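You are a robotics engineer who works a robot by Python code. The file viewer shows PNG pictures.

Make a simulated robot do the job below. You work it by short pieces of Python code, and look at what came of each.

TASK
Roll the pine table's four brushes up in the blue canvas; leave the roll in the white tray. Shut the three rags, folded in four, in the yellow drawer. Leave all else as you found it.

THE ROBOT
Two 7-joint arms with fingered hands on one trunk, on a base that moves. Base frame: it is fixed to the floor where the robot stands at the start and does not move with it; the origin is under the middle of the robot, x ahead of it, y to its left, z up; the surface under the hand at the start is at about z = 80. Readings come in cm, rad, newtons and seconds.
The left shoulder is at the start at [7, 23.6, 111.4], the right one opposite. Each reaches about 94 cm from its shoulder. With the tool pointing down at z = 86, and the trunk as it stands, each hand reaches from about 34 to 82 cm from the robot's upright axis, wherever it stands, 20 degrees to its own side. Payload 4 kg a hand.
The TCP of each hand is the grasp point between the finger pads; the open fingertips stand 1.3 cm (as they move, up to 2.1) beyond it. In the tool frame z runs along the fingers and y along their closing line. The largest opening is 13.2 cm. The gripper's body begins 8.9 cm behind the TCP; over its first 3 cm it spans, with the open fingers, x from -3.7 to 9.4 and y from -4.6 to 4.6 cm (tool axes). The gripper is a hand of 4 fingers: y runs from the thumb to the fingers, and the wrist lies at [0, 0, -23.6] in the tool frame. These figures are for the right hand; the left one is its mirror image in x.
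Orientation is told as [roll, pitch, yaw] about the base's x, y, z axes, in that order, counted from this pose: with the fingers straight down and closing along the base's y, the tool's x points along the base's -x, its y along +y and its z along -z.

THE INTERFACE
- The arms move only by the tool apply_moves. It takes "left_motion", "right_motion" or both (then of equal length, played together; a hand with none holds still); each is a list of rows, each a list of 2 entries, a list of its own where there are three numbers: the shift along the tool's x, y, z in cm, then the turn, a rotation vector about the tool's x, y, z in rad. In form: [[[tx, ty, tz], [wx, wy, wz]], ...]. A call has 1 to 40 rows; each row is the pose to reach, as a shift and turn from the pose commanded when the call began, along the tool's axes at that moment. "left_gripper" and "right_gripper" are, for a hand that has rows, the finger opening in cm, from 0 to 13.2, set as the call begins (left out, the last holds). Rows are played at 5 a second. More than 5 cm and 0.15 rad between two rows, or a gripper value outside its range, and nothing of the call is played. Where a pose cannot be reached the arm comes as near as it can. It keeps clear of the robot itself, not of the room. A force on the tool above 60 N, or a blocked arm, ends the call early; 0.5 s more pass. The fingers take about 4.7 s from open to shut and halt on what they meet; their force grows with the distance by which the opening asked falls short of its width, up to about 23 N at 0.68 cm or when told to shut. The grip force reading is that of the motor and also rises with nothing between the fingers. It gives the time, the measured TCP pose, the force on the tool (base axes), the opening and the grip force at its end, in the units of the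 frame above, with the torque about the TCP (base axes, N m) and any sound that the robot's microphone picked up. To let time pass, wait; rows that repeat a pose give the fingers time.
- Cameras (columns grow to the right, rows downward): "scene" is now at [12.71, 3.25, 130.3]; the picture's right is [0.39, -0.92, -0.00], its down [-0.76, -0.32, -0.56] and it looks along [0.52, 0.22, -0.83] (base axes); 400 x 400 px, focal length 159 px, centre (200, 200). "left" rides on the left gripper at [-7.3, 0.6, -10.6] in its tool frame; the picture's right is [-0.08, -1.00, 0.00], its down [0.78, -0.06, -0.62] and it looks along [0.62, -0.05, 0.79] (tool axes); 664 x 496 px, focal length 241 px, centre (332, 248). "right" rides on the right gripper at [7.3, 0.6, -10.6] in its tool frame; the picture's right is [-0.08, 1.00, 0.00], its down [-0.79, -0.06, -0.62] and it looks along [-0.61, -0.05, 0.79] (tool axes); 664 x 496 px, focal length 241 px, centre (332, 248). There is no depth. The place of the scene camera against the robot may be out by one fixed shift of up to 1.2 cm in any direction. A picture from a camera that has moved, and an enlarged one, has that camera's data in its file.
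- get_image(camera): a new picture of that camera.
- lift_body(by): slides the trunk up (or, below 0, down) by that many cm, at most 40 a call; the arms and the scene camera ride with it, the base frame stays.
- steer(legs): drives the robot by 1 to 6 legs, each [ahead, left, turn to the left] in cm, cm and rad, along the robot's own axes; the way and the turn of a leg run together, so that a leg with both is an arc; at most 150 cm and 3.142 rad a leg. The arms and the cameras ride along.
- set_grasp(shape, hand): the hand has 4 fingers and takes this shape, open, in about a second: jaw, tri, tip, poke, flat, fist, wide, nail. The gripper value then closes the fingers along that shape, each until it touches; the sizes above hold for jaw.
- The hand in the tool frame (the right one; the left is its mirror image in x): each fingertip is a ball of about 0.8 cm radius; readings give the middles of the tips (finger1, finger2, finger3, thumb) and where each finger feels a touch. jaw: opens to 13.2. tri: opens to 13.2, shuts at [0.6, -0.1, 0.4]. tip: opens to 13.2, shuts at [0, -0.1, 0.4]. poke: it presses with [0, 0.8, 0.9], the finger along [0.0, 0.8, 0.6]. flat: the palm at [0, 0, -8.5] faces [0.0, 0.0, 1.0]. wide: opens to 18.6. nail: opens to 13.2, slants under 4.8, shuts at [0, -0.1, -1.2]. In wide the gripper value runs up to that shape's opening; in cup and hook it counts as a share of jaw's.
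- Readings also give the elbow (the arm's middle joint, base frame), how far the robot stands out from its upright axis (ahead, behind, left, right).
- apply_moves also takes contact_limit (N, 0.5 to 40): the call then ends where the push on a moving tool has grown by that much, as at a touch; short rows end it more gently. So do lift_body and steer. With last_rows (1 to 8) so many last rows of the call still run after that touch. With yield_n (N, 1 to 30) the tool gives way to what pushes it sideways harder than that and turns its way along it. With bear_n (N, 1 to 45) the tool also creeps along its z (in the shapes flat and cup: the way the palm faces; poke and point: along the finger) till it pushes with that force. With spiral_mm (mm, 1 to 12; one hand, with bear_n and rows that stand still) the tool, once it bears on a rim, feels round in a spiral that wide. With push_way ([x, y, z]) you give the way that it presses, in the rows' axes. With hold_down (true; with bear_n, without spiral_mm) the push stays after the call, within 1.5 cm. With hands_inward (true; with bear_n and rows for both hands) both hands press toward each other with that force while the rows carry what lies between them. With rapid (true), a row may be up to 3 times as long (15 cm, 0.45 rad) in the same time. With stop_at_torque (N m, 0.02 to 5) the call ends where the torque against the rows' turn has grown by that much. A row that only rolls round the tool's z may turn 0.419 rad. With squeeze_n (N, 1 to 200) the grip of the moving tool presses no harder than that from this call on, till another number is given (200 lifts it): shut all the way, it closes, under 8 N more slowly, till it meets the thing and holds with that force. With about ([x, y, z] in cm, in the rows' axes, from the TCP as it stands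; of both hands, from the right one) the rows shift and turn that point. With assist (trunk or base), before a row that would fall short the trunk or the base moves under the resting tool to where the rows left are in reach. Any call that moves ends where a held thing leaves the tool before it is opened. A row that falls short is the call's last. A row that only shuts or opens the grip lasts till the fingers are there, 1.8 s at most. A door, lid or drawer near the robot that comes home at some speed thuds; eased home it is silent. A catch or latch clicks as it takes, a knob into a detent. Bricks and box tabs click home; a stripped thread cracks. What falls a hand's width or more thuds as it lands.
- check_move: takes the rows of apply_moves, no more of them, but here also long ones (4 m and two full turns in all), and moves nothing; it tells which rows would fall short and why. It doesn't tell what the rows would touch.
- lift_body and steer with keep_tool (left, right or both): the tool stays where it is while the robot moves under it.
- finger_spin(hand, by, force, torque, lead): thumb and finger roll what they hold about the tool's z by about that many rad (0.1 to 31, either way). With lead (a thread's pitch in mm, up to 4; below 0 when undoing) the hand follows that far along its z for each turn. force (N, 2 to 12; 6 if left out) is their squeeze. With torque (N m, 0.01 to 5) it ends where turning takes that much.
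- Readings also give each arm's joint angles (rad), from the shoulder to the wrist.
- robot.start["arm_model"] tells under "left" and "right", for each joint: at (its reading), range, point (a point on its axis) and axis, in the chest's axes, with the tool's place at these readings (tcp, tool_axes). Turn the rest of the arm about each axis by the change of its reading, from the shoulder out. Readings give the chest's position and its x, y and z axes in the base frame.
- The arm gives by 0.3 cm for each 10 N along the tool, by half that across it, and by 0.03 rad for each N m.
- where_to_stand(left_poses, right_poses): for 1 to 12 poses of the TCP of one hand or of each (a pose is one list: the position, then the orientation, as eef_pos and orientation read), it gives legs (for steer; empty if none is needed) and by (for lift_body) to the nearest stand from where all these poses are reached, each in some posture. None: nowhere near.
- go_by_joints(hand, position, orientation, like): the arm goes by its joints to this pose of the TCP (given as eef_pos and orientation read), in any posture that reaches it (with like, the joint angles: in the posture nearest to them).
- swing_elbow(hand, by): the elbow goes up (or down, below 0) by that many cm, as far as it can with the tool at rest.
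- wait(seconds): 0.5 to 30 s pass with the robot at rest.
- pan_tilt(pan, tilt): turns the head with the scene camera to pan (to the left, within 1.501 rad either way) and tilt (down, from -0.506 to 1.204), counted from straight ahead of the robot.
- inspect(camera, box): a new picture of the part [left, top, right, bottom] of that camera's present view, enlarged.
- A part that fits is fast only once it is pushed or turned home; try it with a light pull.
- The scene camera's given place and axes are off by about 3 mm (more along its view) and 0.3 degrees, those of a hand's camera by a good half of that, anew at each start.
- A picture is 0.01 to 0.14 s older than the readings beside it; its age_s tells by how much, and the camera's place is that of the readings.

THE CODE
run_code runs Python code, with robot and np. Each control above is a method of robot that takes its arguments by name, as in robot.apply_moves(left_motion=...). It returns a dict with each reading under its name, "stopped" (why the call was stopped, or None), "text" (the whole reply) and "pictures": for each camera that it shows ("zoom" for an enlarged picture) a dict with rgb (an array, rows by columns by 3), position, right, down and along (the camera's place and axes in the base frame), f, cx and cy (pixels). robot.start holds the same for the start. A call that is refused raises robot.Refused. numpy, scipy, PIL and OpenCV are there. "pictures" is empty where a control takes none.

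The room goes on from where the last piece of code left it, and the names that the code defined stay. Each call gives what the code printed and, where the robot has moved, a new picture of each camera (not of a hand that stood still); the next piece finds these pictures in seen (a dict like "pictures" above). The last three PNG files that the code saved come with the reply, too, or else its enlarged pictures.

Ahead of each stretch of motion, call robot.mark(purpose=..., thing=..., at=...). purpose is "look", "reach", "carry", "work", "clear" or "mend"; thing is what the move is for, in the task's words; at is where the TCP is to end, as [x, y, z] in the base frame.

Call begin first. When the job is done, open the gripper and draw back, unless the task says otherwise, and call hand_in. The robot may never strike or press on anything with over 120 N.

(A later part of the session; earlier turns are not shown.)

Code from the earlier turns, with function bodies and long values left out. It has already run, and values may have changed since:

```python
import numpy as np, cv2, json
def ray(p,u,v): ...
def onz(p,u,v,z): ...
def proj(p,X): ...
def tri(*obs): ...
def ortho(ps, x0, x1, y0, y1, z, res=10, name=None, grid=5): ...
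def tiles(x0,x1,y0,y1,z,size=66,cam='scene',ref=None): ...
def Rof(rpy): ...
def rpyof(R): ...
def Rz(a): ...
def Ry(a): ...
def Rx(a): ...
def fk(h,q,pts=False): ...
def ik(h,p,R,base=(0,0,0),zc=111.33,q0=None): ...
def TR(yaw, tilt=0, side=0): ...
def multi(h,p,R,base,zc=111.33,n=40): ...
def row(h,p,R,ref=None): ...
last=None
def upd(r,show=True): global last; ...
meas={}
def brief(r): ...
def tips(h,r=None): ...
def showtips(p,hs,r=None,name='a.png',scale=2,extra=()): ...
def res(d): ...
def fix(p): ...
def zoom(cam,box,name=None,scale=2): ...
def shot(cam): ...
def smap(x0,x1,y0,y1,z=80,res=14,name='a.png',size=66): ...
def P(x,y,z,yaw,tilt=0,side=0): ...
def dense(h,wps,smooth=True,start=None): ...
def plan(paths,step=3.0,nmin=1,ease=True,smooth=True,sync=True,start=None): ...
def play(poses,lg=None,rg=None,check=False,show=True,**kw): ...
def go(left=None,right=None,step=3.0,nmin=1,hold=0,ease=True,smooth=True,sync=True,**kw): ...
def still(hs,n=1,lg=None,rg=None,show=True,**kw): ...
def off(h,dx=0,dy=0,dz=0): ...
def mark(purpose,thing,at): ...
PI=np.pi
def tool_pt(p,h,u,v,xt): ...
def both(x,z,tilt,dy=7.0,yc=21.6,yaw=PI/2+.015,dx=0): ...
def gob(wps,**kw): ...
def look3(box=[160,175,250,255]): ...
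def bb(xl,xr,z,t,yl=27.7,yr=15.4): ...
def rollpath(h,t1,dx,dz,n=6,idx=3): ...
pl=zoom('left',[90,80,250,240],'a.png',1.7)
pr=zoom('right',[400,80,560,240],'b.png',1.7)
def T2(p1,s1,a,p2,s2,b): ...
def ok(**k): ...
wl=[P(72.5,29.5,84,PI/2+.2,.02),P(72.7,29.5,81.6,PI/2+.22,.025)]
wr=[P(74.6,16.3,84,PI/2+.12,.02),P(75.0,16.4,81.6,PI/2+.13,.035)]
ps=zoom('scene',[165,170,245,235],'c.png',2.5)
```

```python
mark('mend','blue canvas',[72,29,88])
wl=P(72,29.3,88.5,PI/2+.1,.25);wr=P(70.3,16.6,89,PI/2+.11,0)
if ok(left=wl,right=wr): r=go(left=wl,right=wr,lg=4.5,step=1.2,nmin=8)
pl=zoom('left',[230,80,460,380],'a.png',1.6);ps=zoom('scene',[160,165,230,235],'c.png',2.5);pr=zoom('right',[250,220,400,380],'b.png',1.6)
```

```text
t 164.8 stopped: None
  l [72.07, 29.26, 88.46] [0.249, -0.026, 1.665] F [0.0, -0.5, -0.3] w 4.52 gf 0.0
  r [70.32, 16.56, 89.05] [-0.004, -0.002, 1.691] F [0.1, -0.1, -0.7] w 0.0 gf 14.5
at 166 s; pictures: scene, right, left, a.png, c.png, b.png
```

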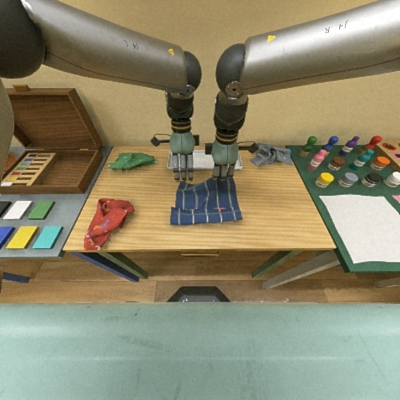

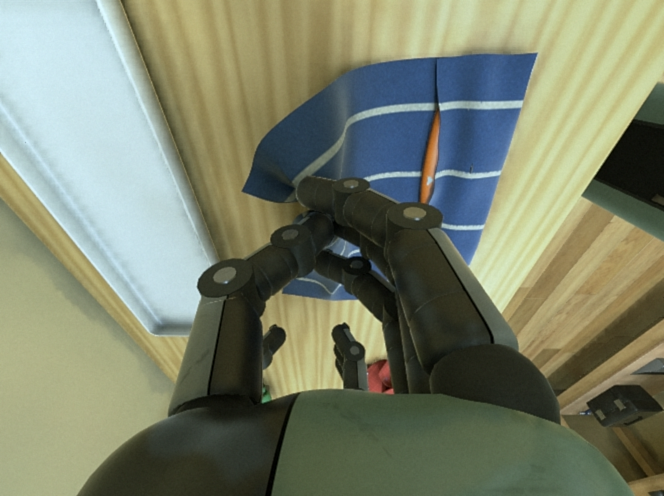

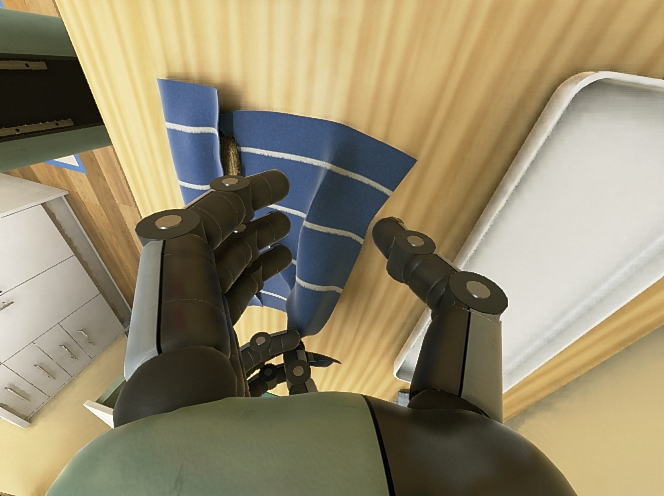

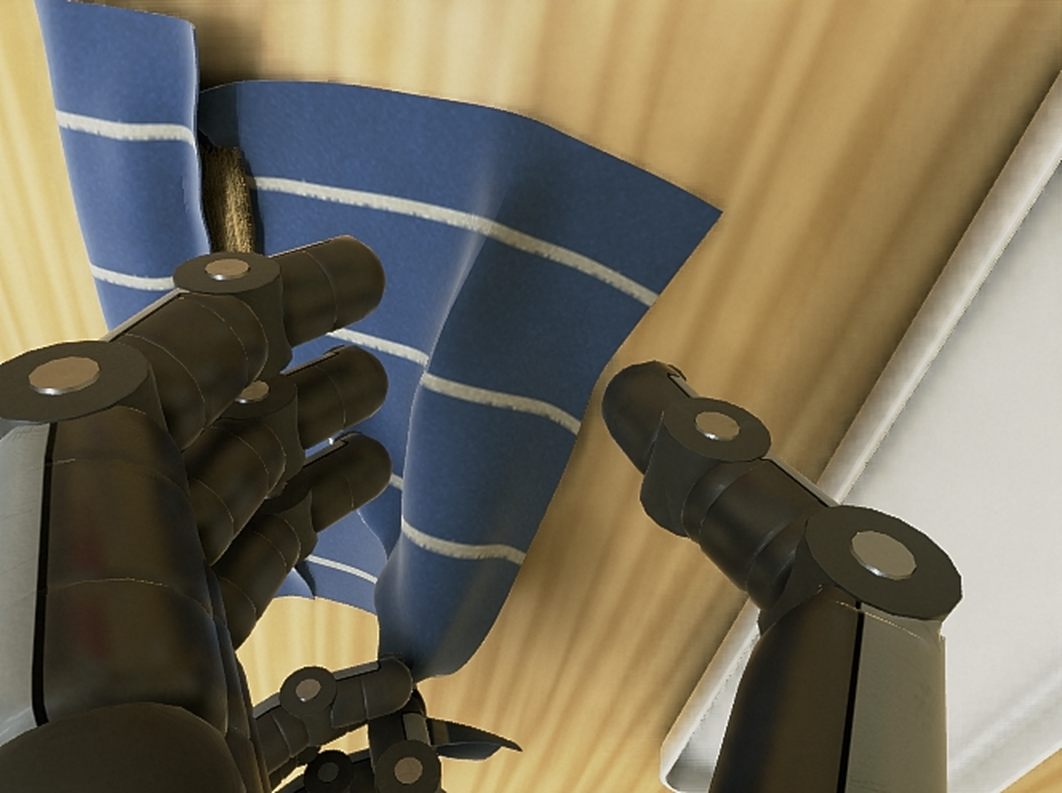

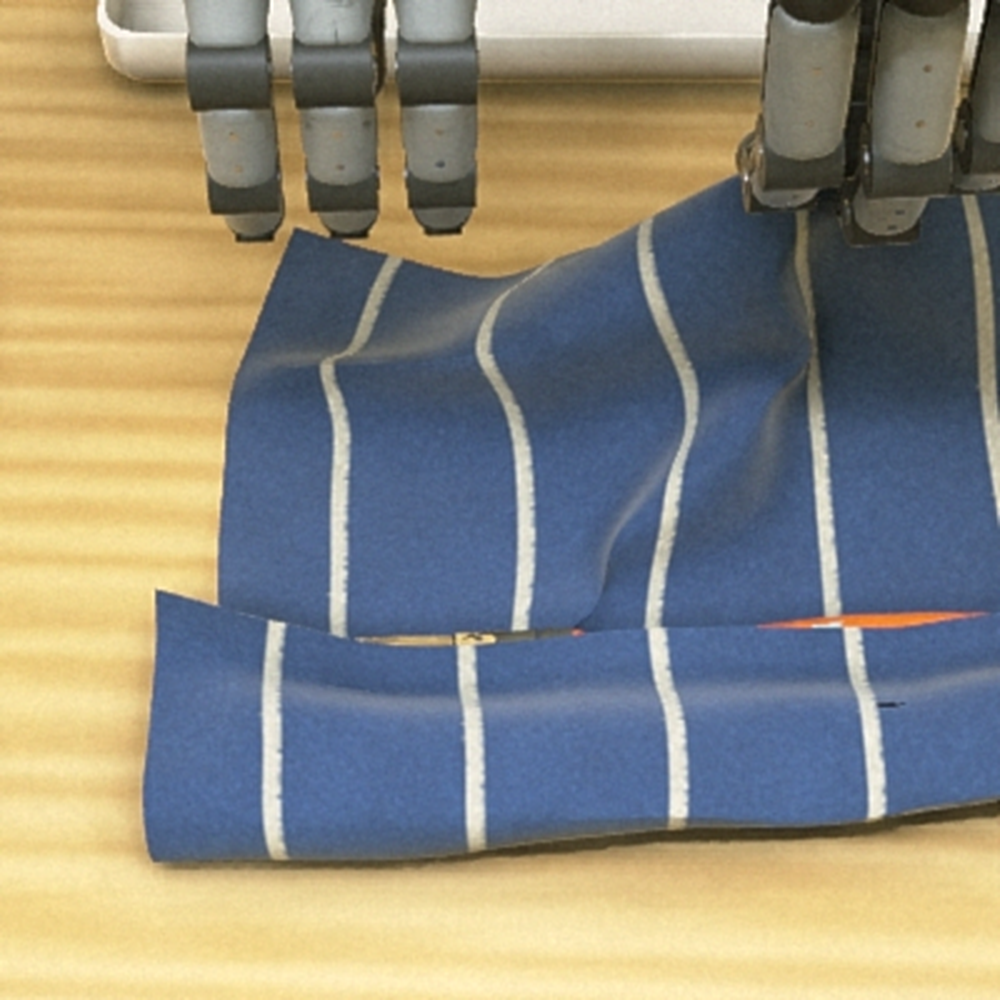

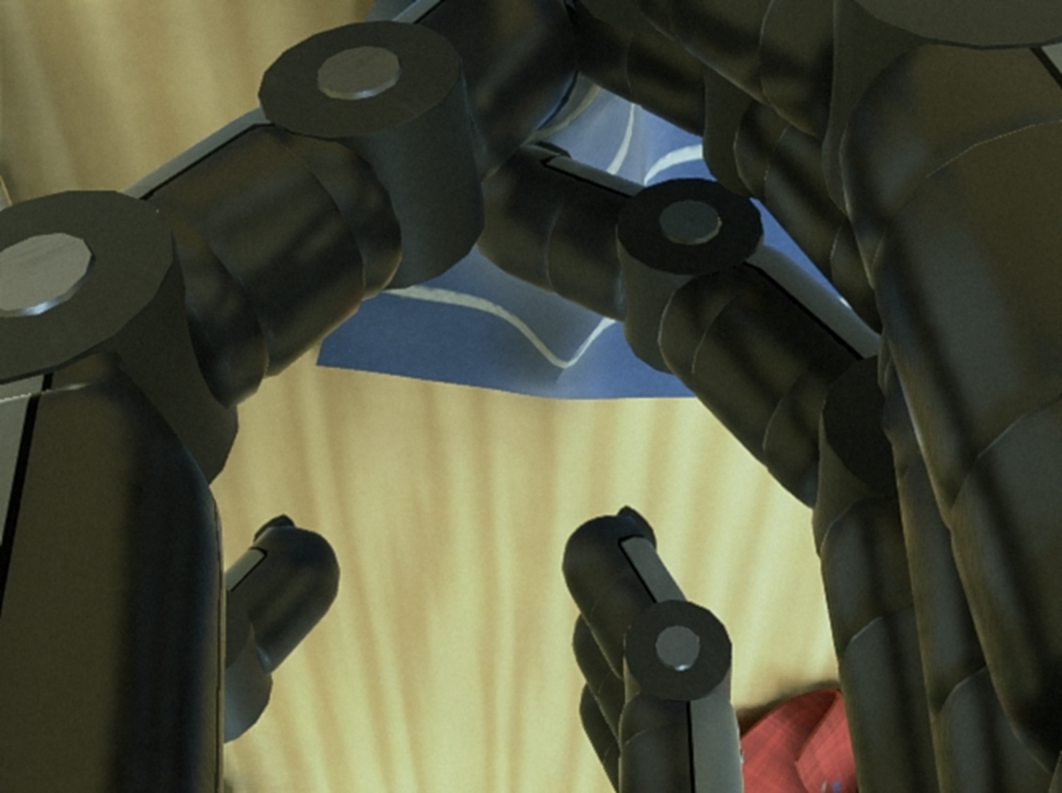

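```python
print('corner',T2(ps,2.5,(295,228),pl,1.6,(722,211)))
print('s1 end',T2(ps,2.5,(396,258),pl,1.6,(656,300)))
print('s1 crest',T2(ps,2.5,(327,366),pl,1.6,(488,226)))
print('s2 end',T2(ps,2.5,(553,258),pl,1.6,(579,429)))
print('s2 crest',T2(ps,2.5,(486,345),pl,1.6,(440,385)))
print('s3 end',T2(ps,2.5,(648,220),pl,1.6,(523,558)))
print(last['text'][-300:])
```

```text
corner (array([75.79, 31.9 , 80.34]), 0.03)
s1 end (array([74.95, 28.89, 80.11]), 0.01)
s1 crest (array([69.73, 30.24, 81.51]), 0.0)
s2 end (array([73.94, 24.33, 81.37]), 0.09)
s2 crest (array([69.39, 25.77, 83.12]), 0.06)
s3 end (array([73.12, 21.44, 84.5 ]), 0.34)
f: [3.316, -2.967]
trunk travel left (down, up): [-59.3, 34.7]
robot x, y, heading: [18.07, 22.23, 0.046]
stands out: [66.0, 29.0, 31.0, 39.0]
chest position: [18.34, 22.03, 111.36]
chest axes: [[0.999, 0.045, -0.0041], [-0.045, 0.999, 0.0004], [0.0042, -0.0002, 1.0]]
head pan, tilt: [-0.002, 0.949]
at 166 s; pictures: none, as the robot has not moved
```

```python
mark('mend','blue canvas',[72.7,29.4,81.3])
wl=[P(72.6,29.5,84,PI/2-.15,.06),P(72.7,29.5,81.5,PI/2-.18,.012)]
if ok(left=wl):
    r=go(left=wl,lg=4.3,step=2,show=False)
    r=still(['left'],4,bear_n=7)
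    r=still(['left'],8,lg=0,bear_n=6,squeeze_n=14)
    zoom('left',[230,90,460,390],'a.png',1.3)
```

```text
t 169.7 stopped: None
  l [72.66, 29.53, 81.2] [0.014, 0.0, 1.398] F [-0.5, 0.9, 8.4] w 4.39 gf 0.0
  r [70.28, 16.58, 89.02] [-0.004, 0.0, 1.691] F [0.0, 0.0, -0.7] w 0.0 gf 13.9
   | left_touch: [-, -, -, [-0.09, -3.42, 1.43]]
t 174.1 stopped: None
  l [72.65, 29.52, 81.37] [0.014, 0.002, 1.398] F [1.1, -0.4, 6.3] w 0.0 gf 14.6
  r [70.3, 16.57, 89.04] [-0.004, -0.002, 1.691] F [0.1, 0.5, -1.0] w 0.0 gf 14.0
at 174 s; pictures: scene, left, a.png
```

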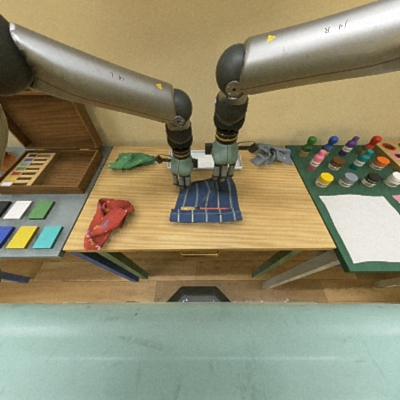

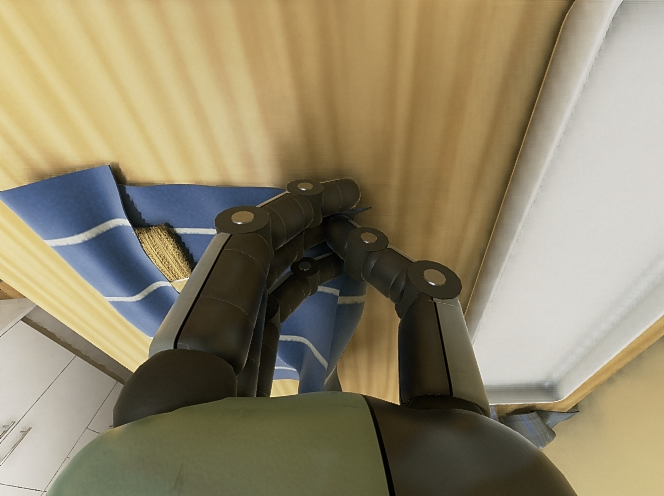

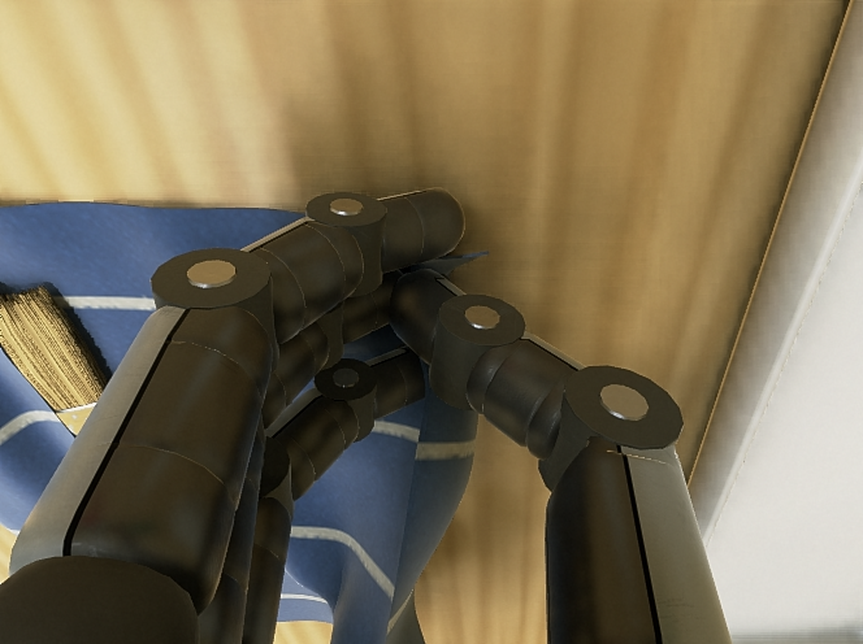

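```python
mark('work','blue canvas',[68,29.5,87.5])
r=go(left=[P(71.5,29.5,83.8,PI/2-.1,0),P(67.5,29.6,87.6,PI/2+.05,0)],right=[P(70,16.4,89,PI/2+.1,0),P(68,15.6,89.3,PI/2+.09,0)],step=1.4)
pl=zoom('left',[130,50,460,390],'a.png',1.3);pr=zoom('right',[200,30,630,390],'b.png',1.3);ps=zoom('scene',[160,170,250,240],'c.png',2.5)
```

```text
t 176.2 stopped: None
  l [67.43, 29.67, 87.38] [0.002, 0.0, 1.613] F [-0.1, 0.0, -0.2] w 0.0 gf 3.3
  r [67.98, 15.64, 89.28] [0.0, 0.003, 1.658] F [0.1, 0.0, -0.6] w 0.0 gf 14.6
at 177 s; pictures: scene, right, left, a.png, b.png, c.png
```

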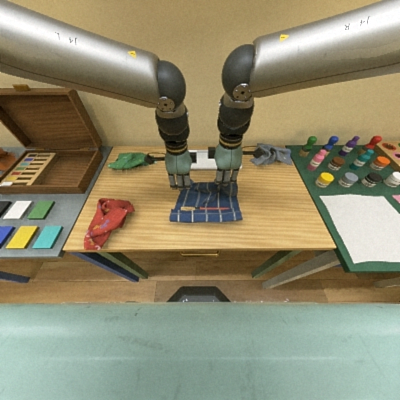

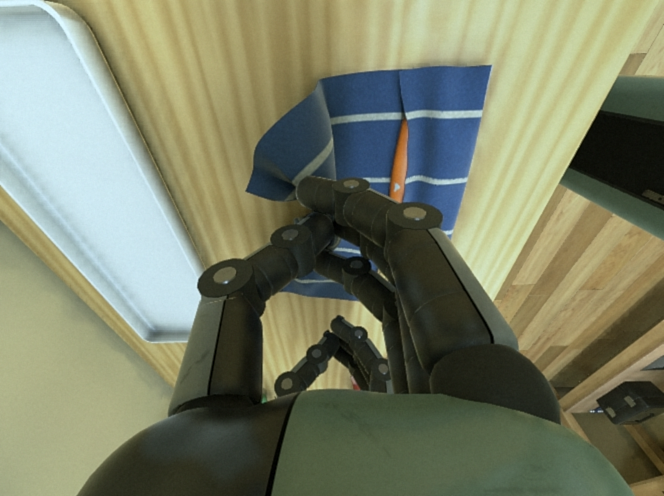

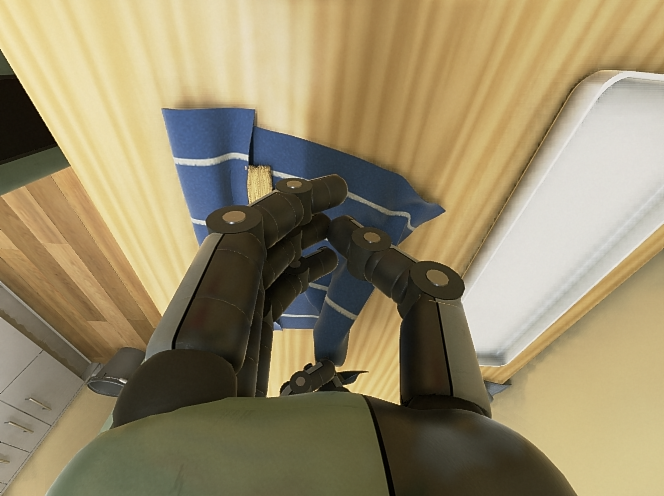

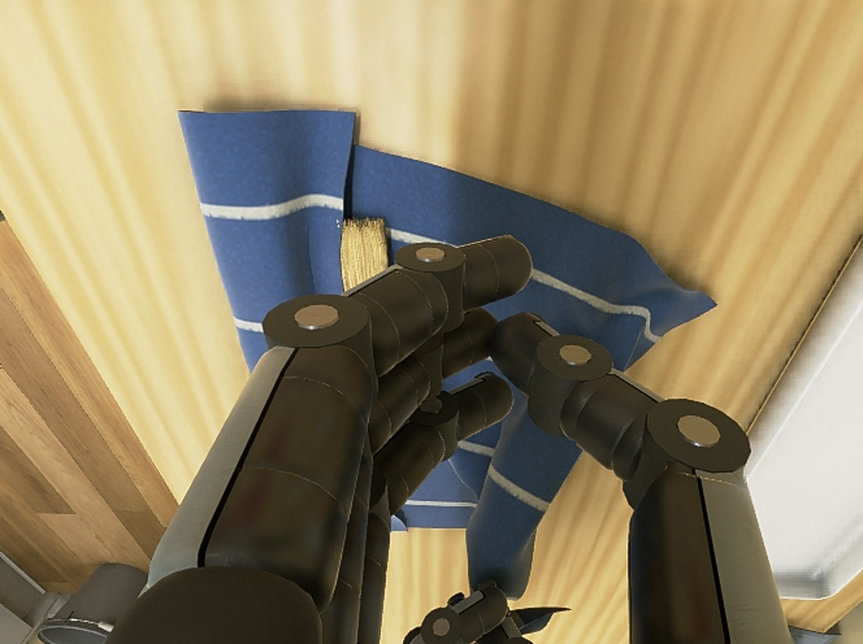

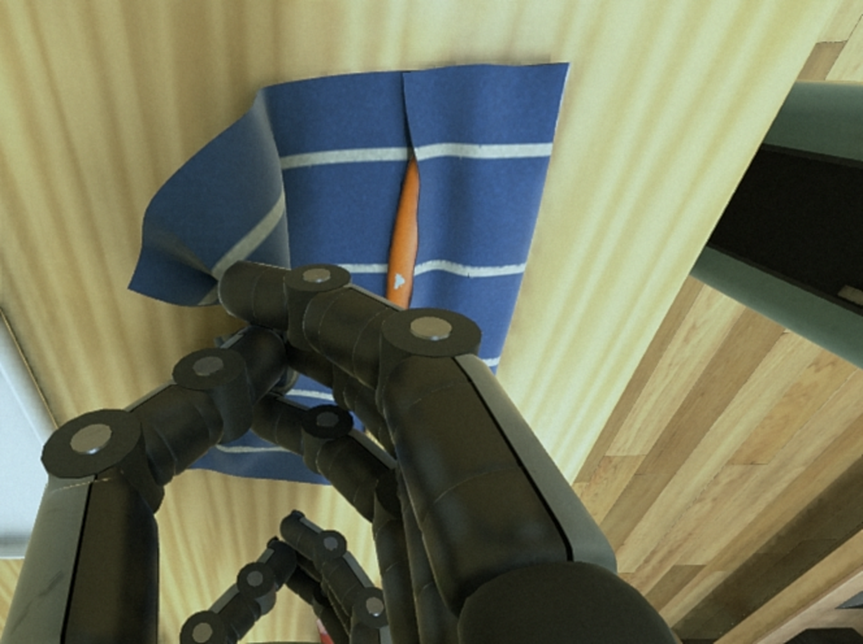

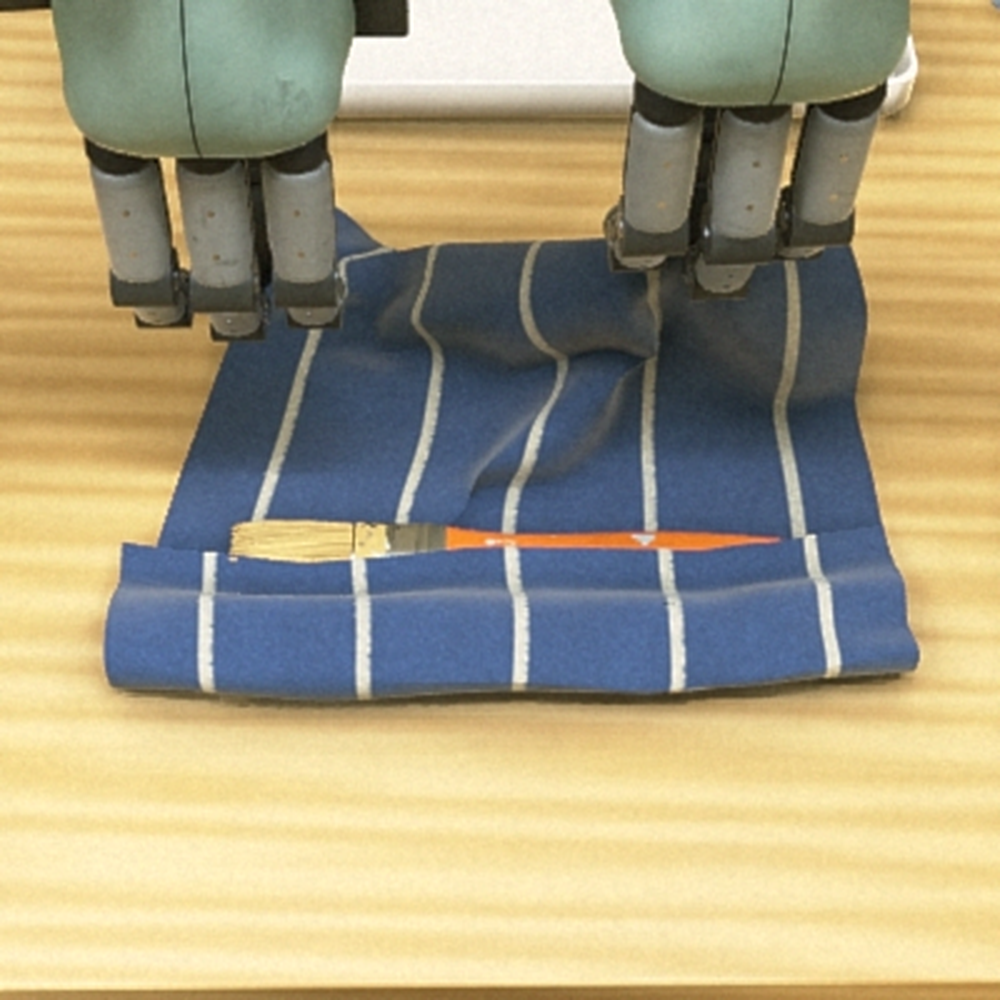

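```python
mark('mend','blue canvas',[60,26,85.5])
wl=[P(63,28,87,PI/2+.03,-.1),P(59.5,26,85.8,PI/2+.03,-.2)];wr=[P(72,16.4,86.5,PI/2+.1,0),P(75.6,17.2,82.3,PI/2+.1,0)]
if ok(left=wl,right=wr): r=go(left=wl,right=wr,lg=3.5,step=1.6)
pl=zoom('left',[220,70,460,390],'a.png',1.6);pr=zoom('right',[380,30,640,390],'b.png',1.6);T=smap(50,84,3,41,80.3,res=24,name='c.png')
```

```text
t 178.7 stopped: None
  l [59.5, 25.96, 85.85] [-0.203, 0.009, 1.606] F [-0.2, 0.3, -0.2] w 3.43 gf 0.0
  r [75.57, 17.1, 82.26] [-0.002, 0.005, 1.667] F [-0.4, 0.1, -0.4] w 0.0 gf 14.2
at 179 s; pictures: scene, right, left, a.png, b.png, c.png
```

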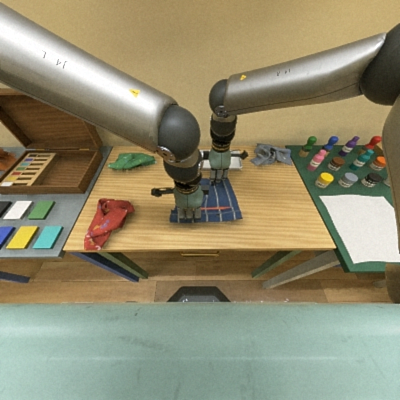

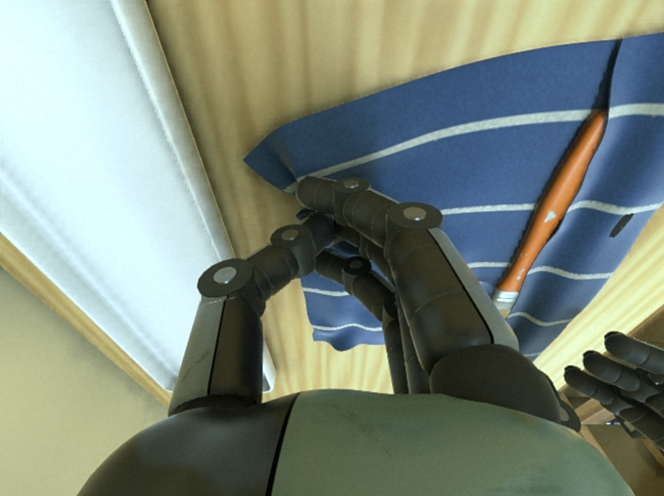

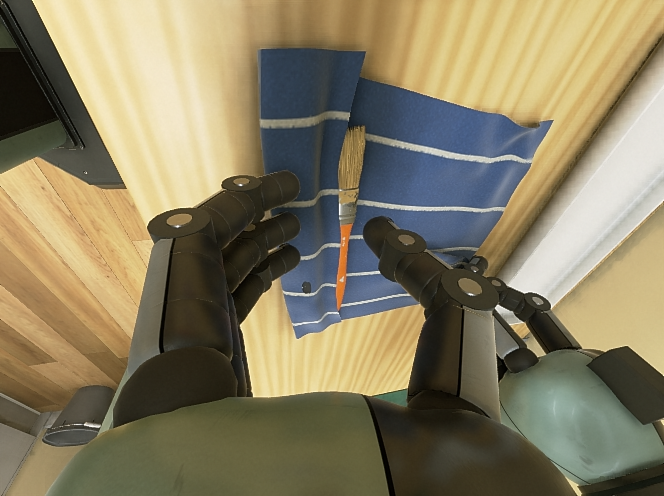

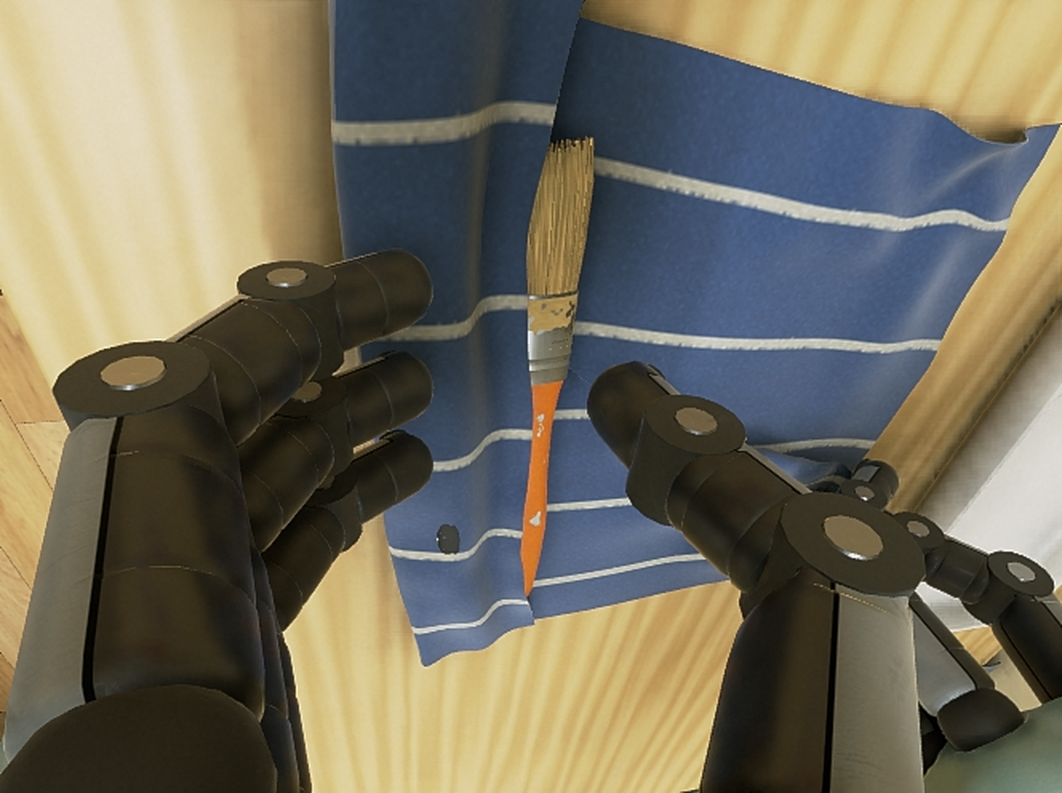

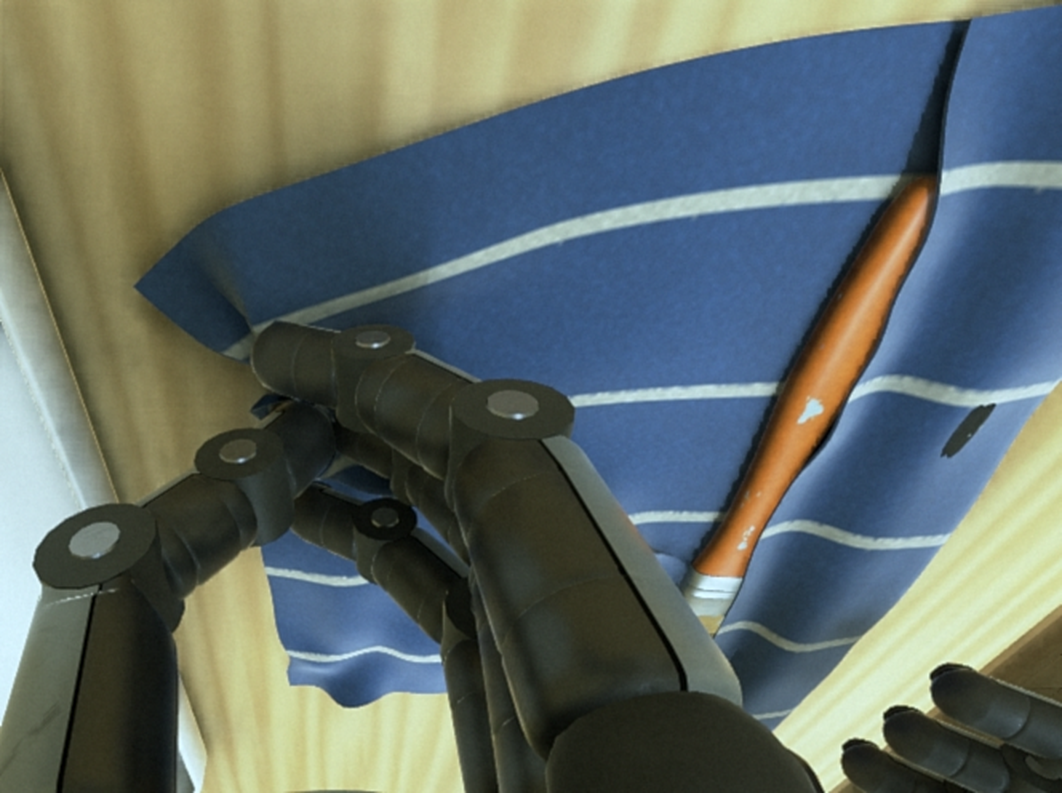

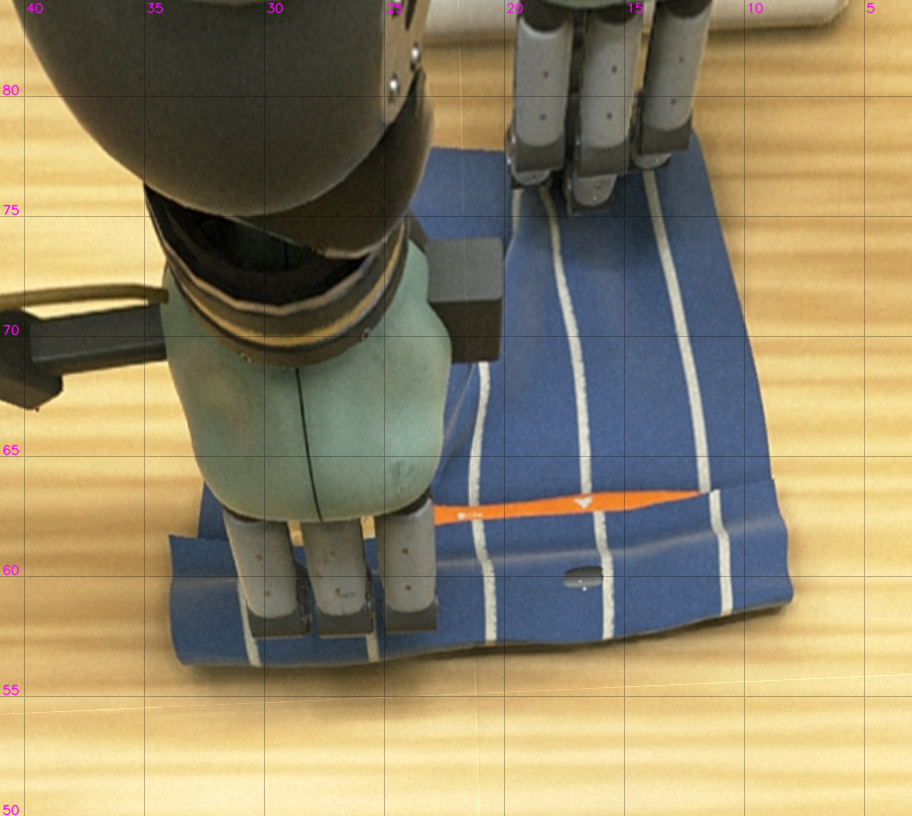

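```python
mark('mend','brushes in the canvas',[58.4,23.2,81.9])
wl=[P(58.5,23.5,84,PI/2+.08,-.05),P(58.4,23.2,81.85,PI/2+.09,0)]
if ok(left=wl):
    r=go(left=wl,lg=3.3,step=1.5,contact_limit=4)
    pl=zoom('left',[220,70,460,390],'b.png',1.4)
    r=still(['left'],7,lg=0,squeeze_n=8)
    pl=zoom('left',[220,70,460,390],'a.png',1.4);print(r['left_fingertips'])
```

```text
t 181.8 stopped: stopped in row 7 (left hand): the force on the tool changed by as much as was asked; the commanded pose now lies on the row's line, as far along as the tool got
  l [58.46, 23.16, 82.04] [0.001, -0.002, 1.656] F [0.2, 0.1, 0.0] w 3.33 gf 0.1
  r [75.57, 17.1, 82.29] [-0.004, 0.004, 1.667] F [-0.1, 0.2, -0.4] w 0.0 gf 14.0
t 185.4 stopped: None
  l [58.46, 23.1, 82.26] [0.0, 0.0, 1.656] F [-0.5, -0.9, 5.3] w 0.65 gf 4.9
  r [75.56, 17.09, 82.3] [-0.004, 0.004, 1.667] F [0.0, 0.1, -0.4] w 0.0 gf 14.3
   | left_touch: [[-2.29, -0.03, 0.94], -, -, -]
[[-2.3, 0.74, 0.56], [-0.04, 0.81, 0.44], [2.25, 0.66, 0.42], [0.01, -2.07, 0.42]]
at 185 s; pictures: scene, left, b.png, a.png
```

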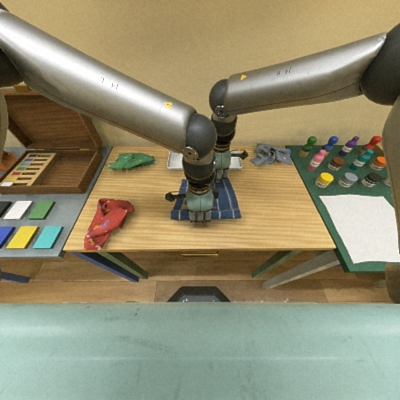

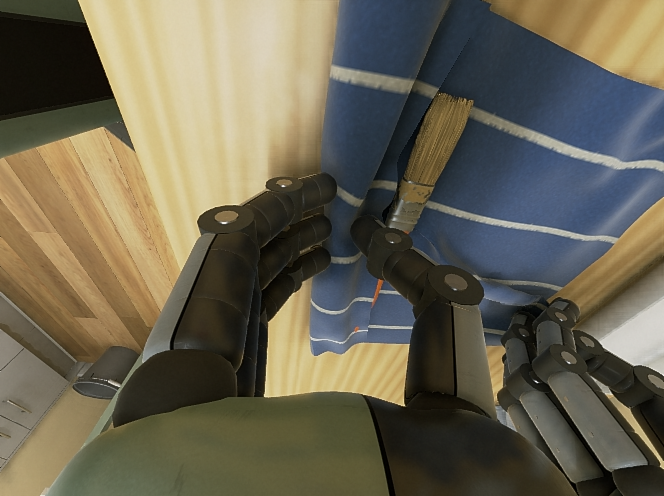

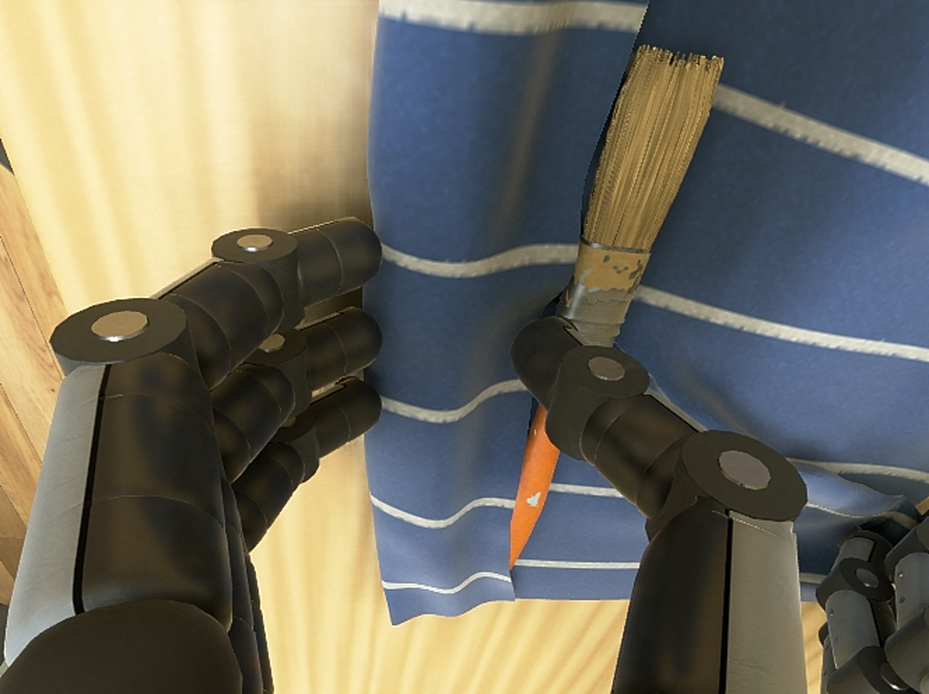

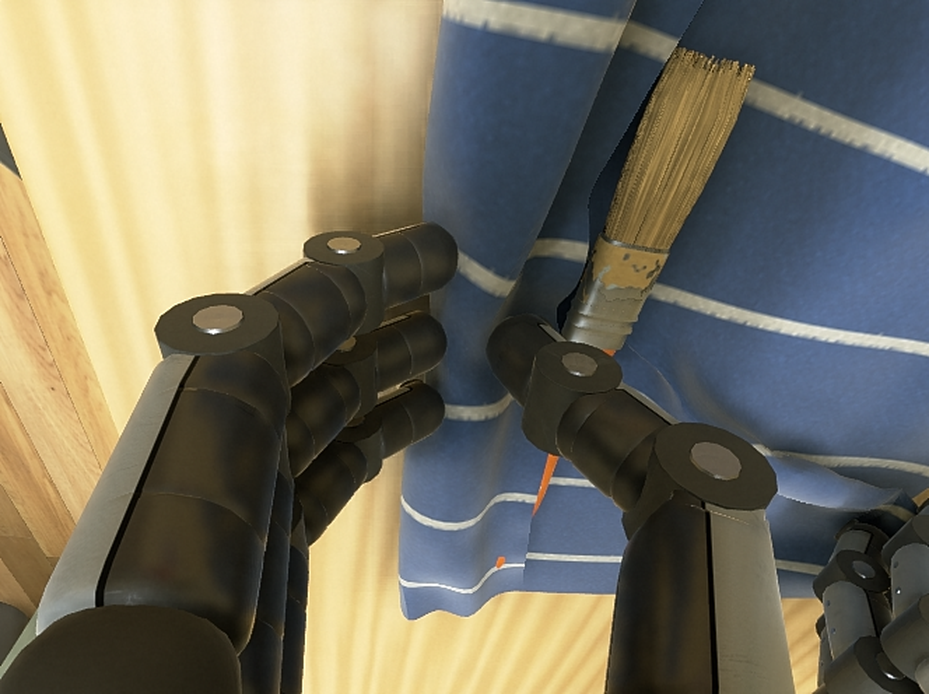

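```python
mark('work','brushes in the canvas',[62,23.5,84.3])
wl=[P(59.2,23.2,83.8,PI/2+.09,0),P(61.6,23.5,84.5,PI/2+.09,0)]
if ok(left=wl):
    r=go(left=wl,step=.8,ease=False,squeeze_n=12)
pl=zoom('left',[220,10,480,390],'a.png',1.6);pr=zoom('right',[380,30,640,390],'b.png',1.6);ps=zoom('scene',[160,175,250,240],'c.png',2.3)
```

```text
t 186.9 stopped: None
  l [61.56, 23.64, 84.31] [0.002, 0.0, 1.663] F [-0.3, 0.0, -0.2] w 0.0 gf 12.0
  r [75.59, 17.1, 82.29] [-0.004, 0.004, 1.667] F [-0.1, 0.0, -0.4] w 0.0 gf 13.5
at 187 s; pictures: scene, left, a.png, b.png, c.png
```

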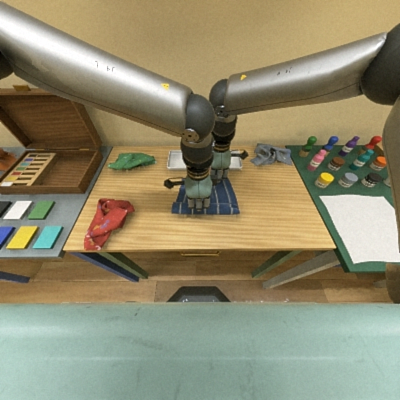

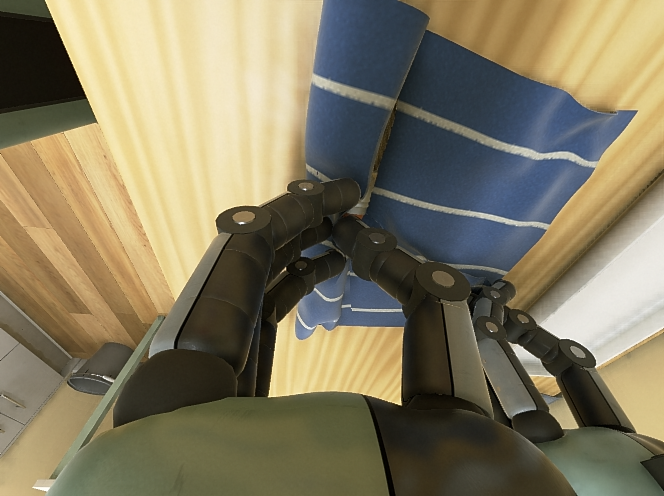

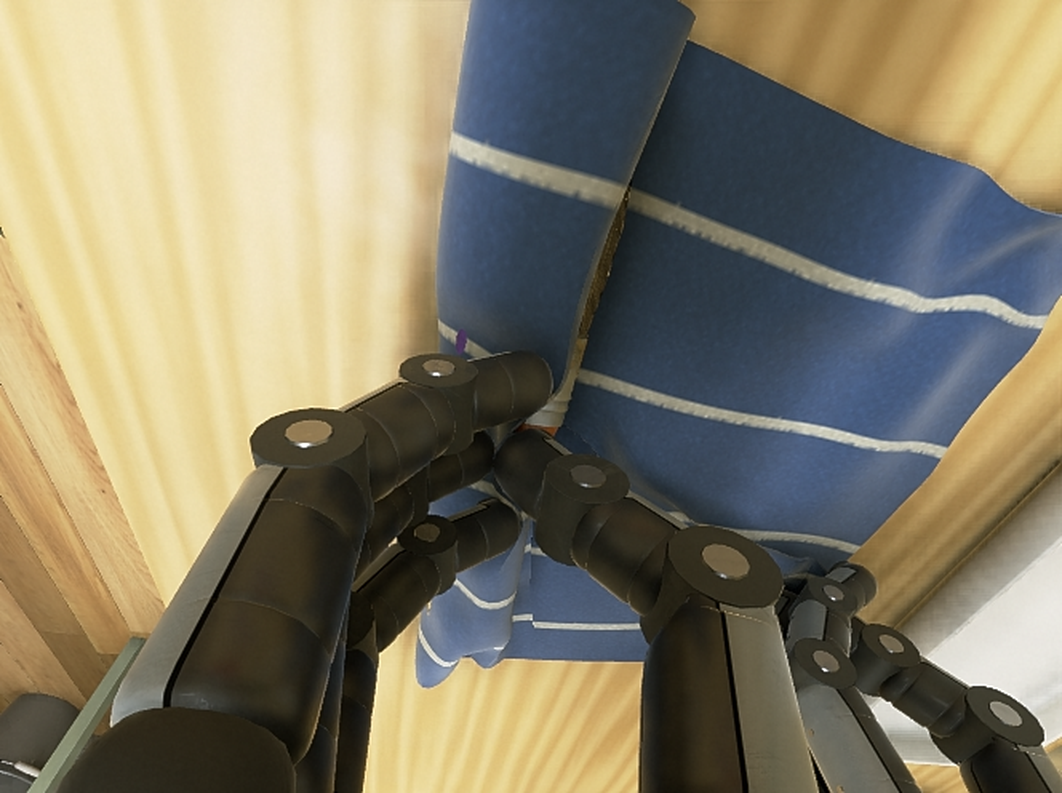

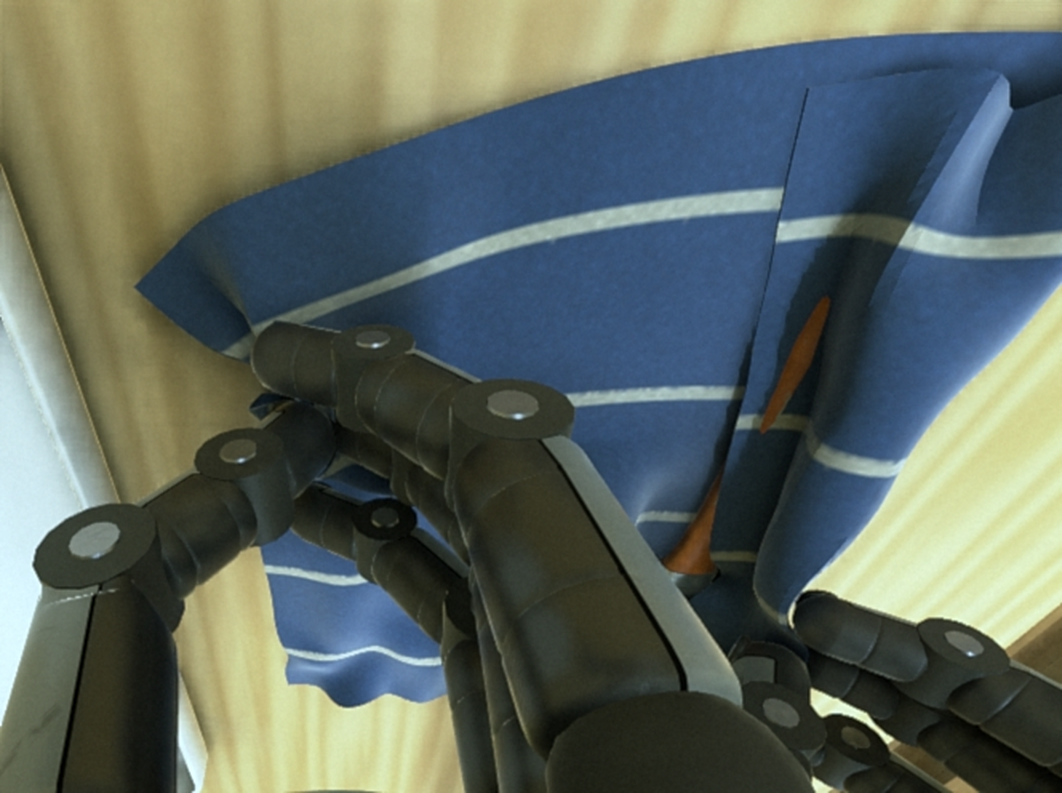

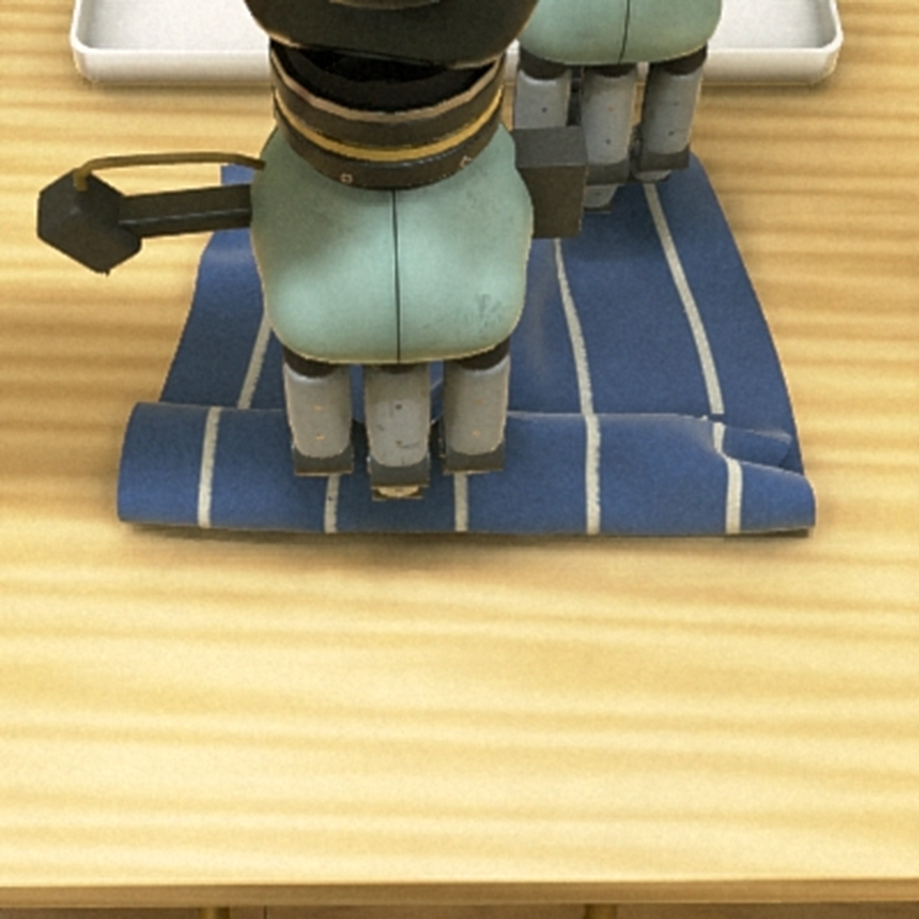

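```python
mark('work','brushes in the canvas',[64,24,84.8])
wl=[P(62.2,23.8,85.6,PI/2+.06,0),P(64.1,24,85.0,PI/2+.03,0)]
if ok(left=wl):
    r=go(left=wl,step=.7,ease=False)
pl=zoom('left',[220,10,480,390],'a.png',1.6);pr=zoom('right',[380,30,640,390],'b.png',1.6);ps=zoom('scene',[160,175,250,240],'c.png',2.3)
```

```text
t 188.7 stopped: None
  l [64.12, 23.97, 84.93] [0.0, -0.003, 1.604] F [-0.3, -0.1, -0.2] w 0.0 gf 12.2
  r [75.59, 17.1, 82.28] [-0.004, 0.004, 1.667] F [0.0, 0.1, -0.6] w 0.0 gf 14.9
at 189 s; pictures: scene, left, a.png, b.png, c.png
```

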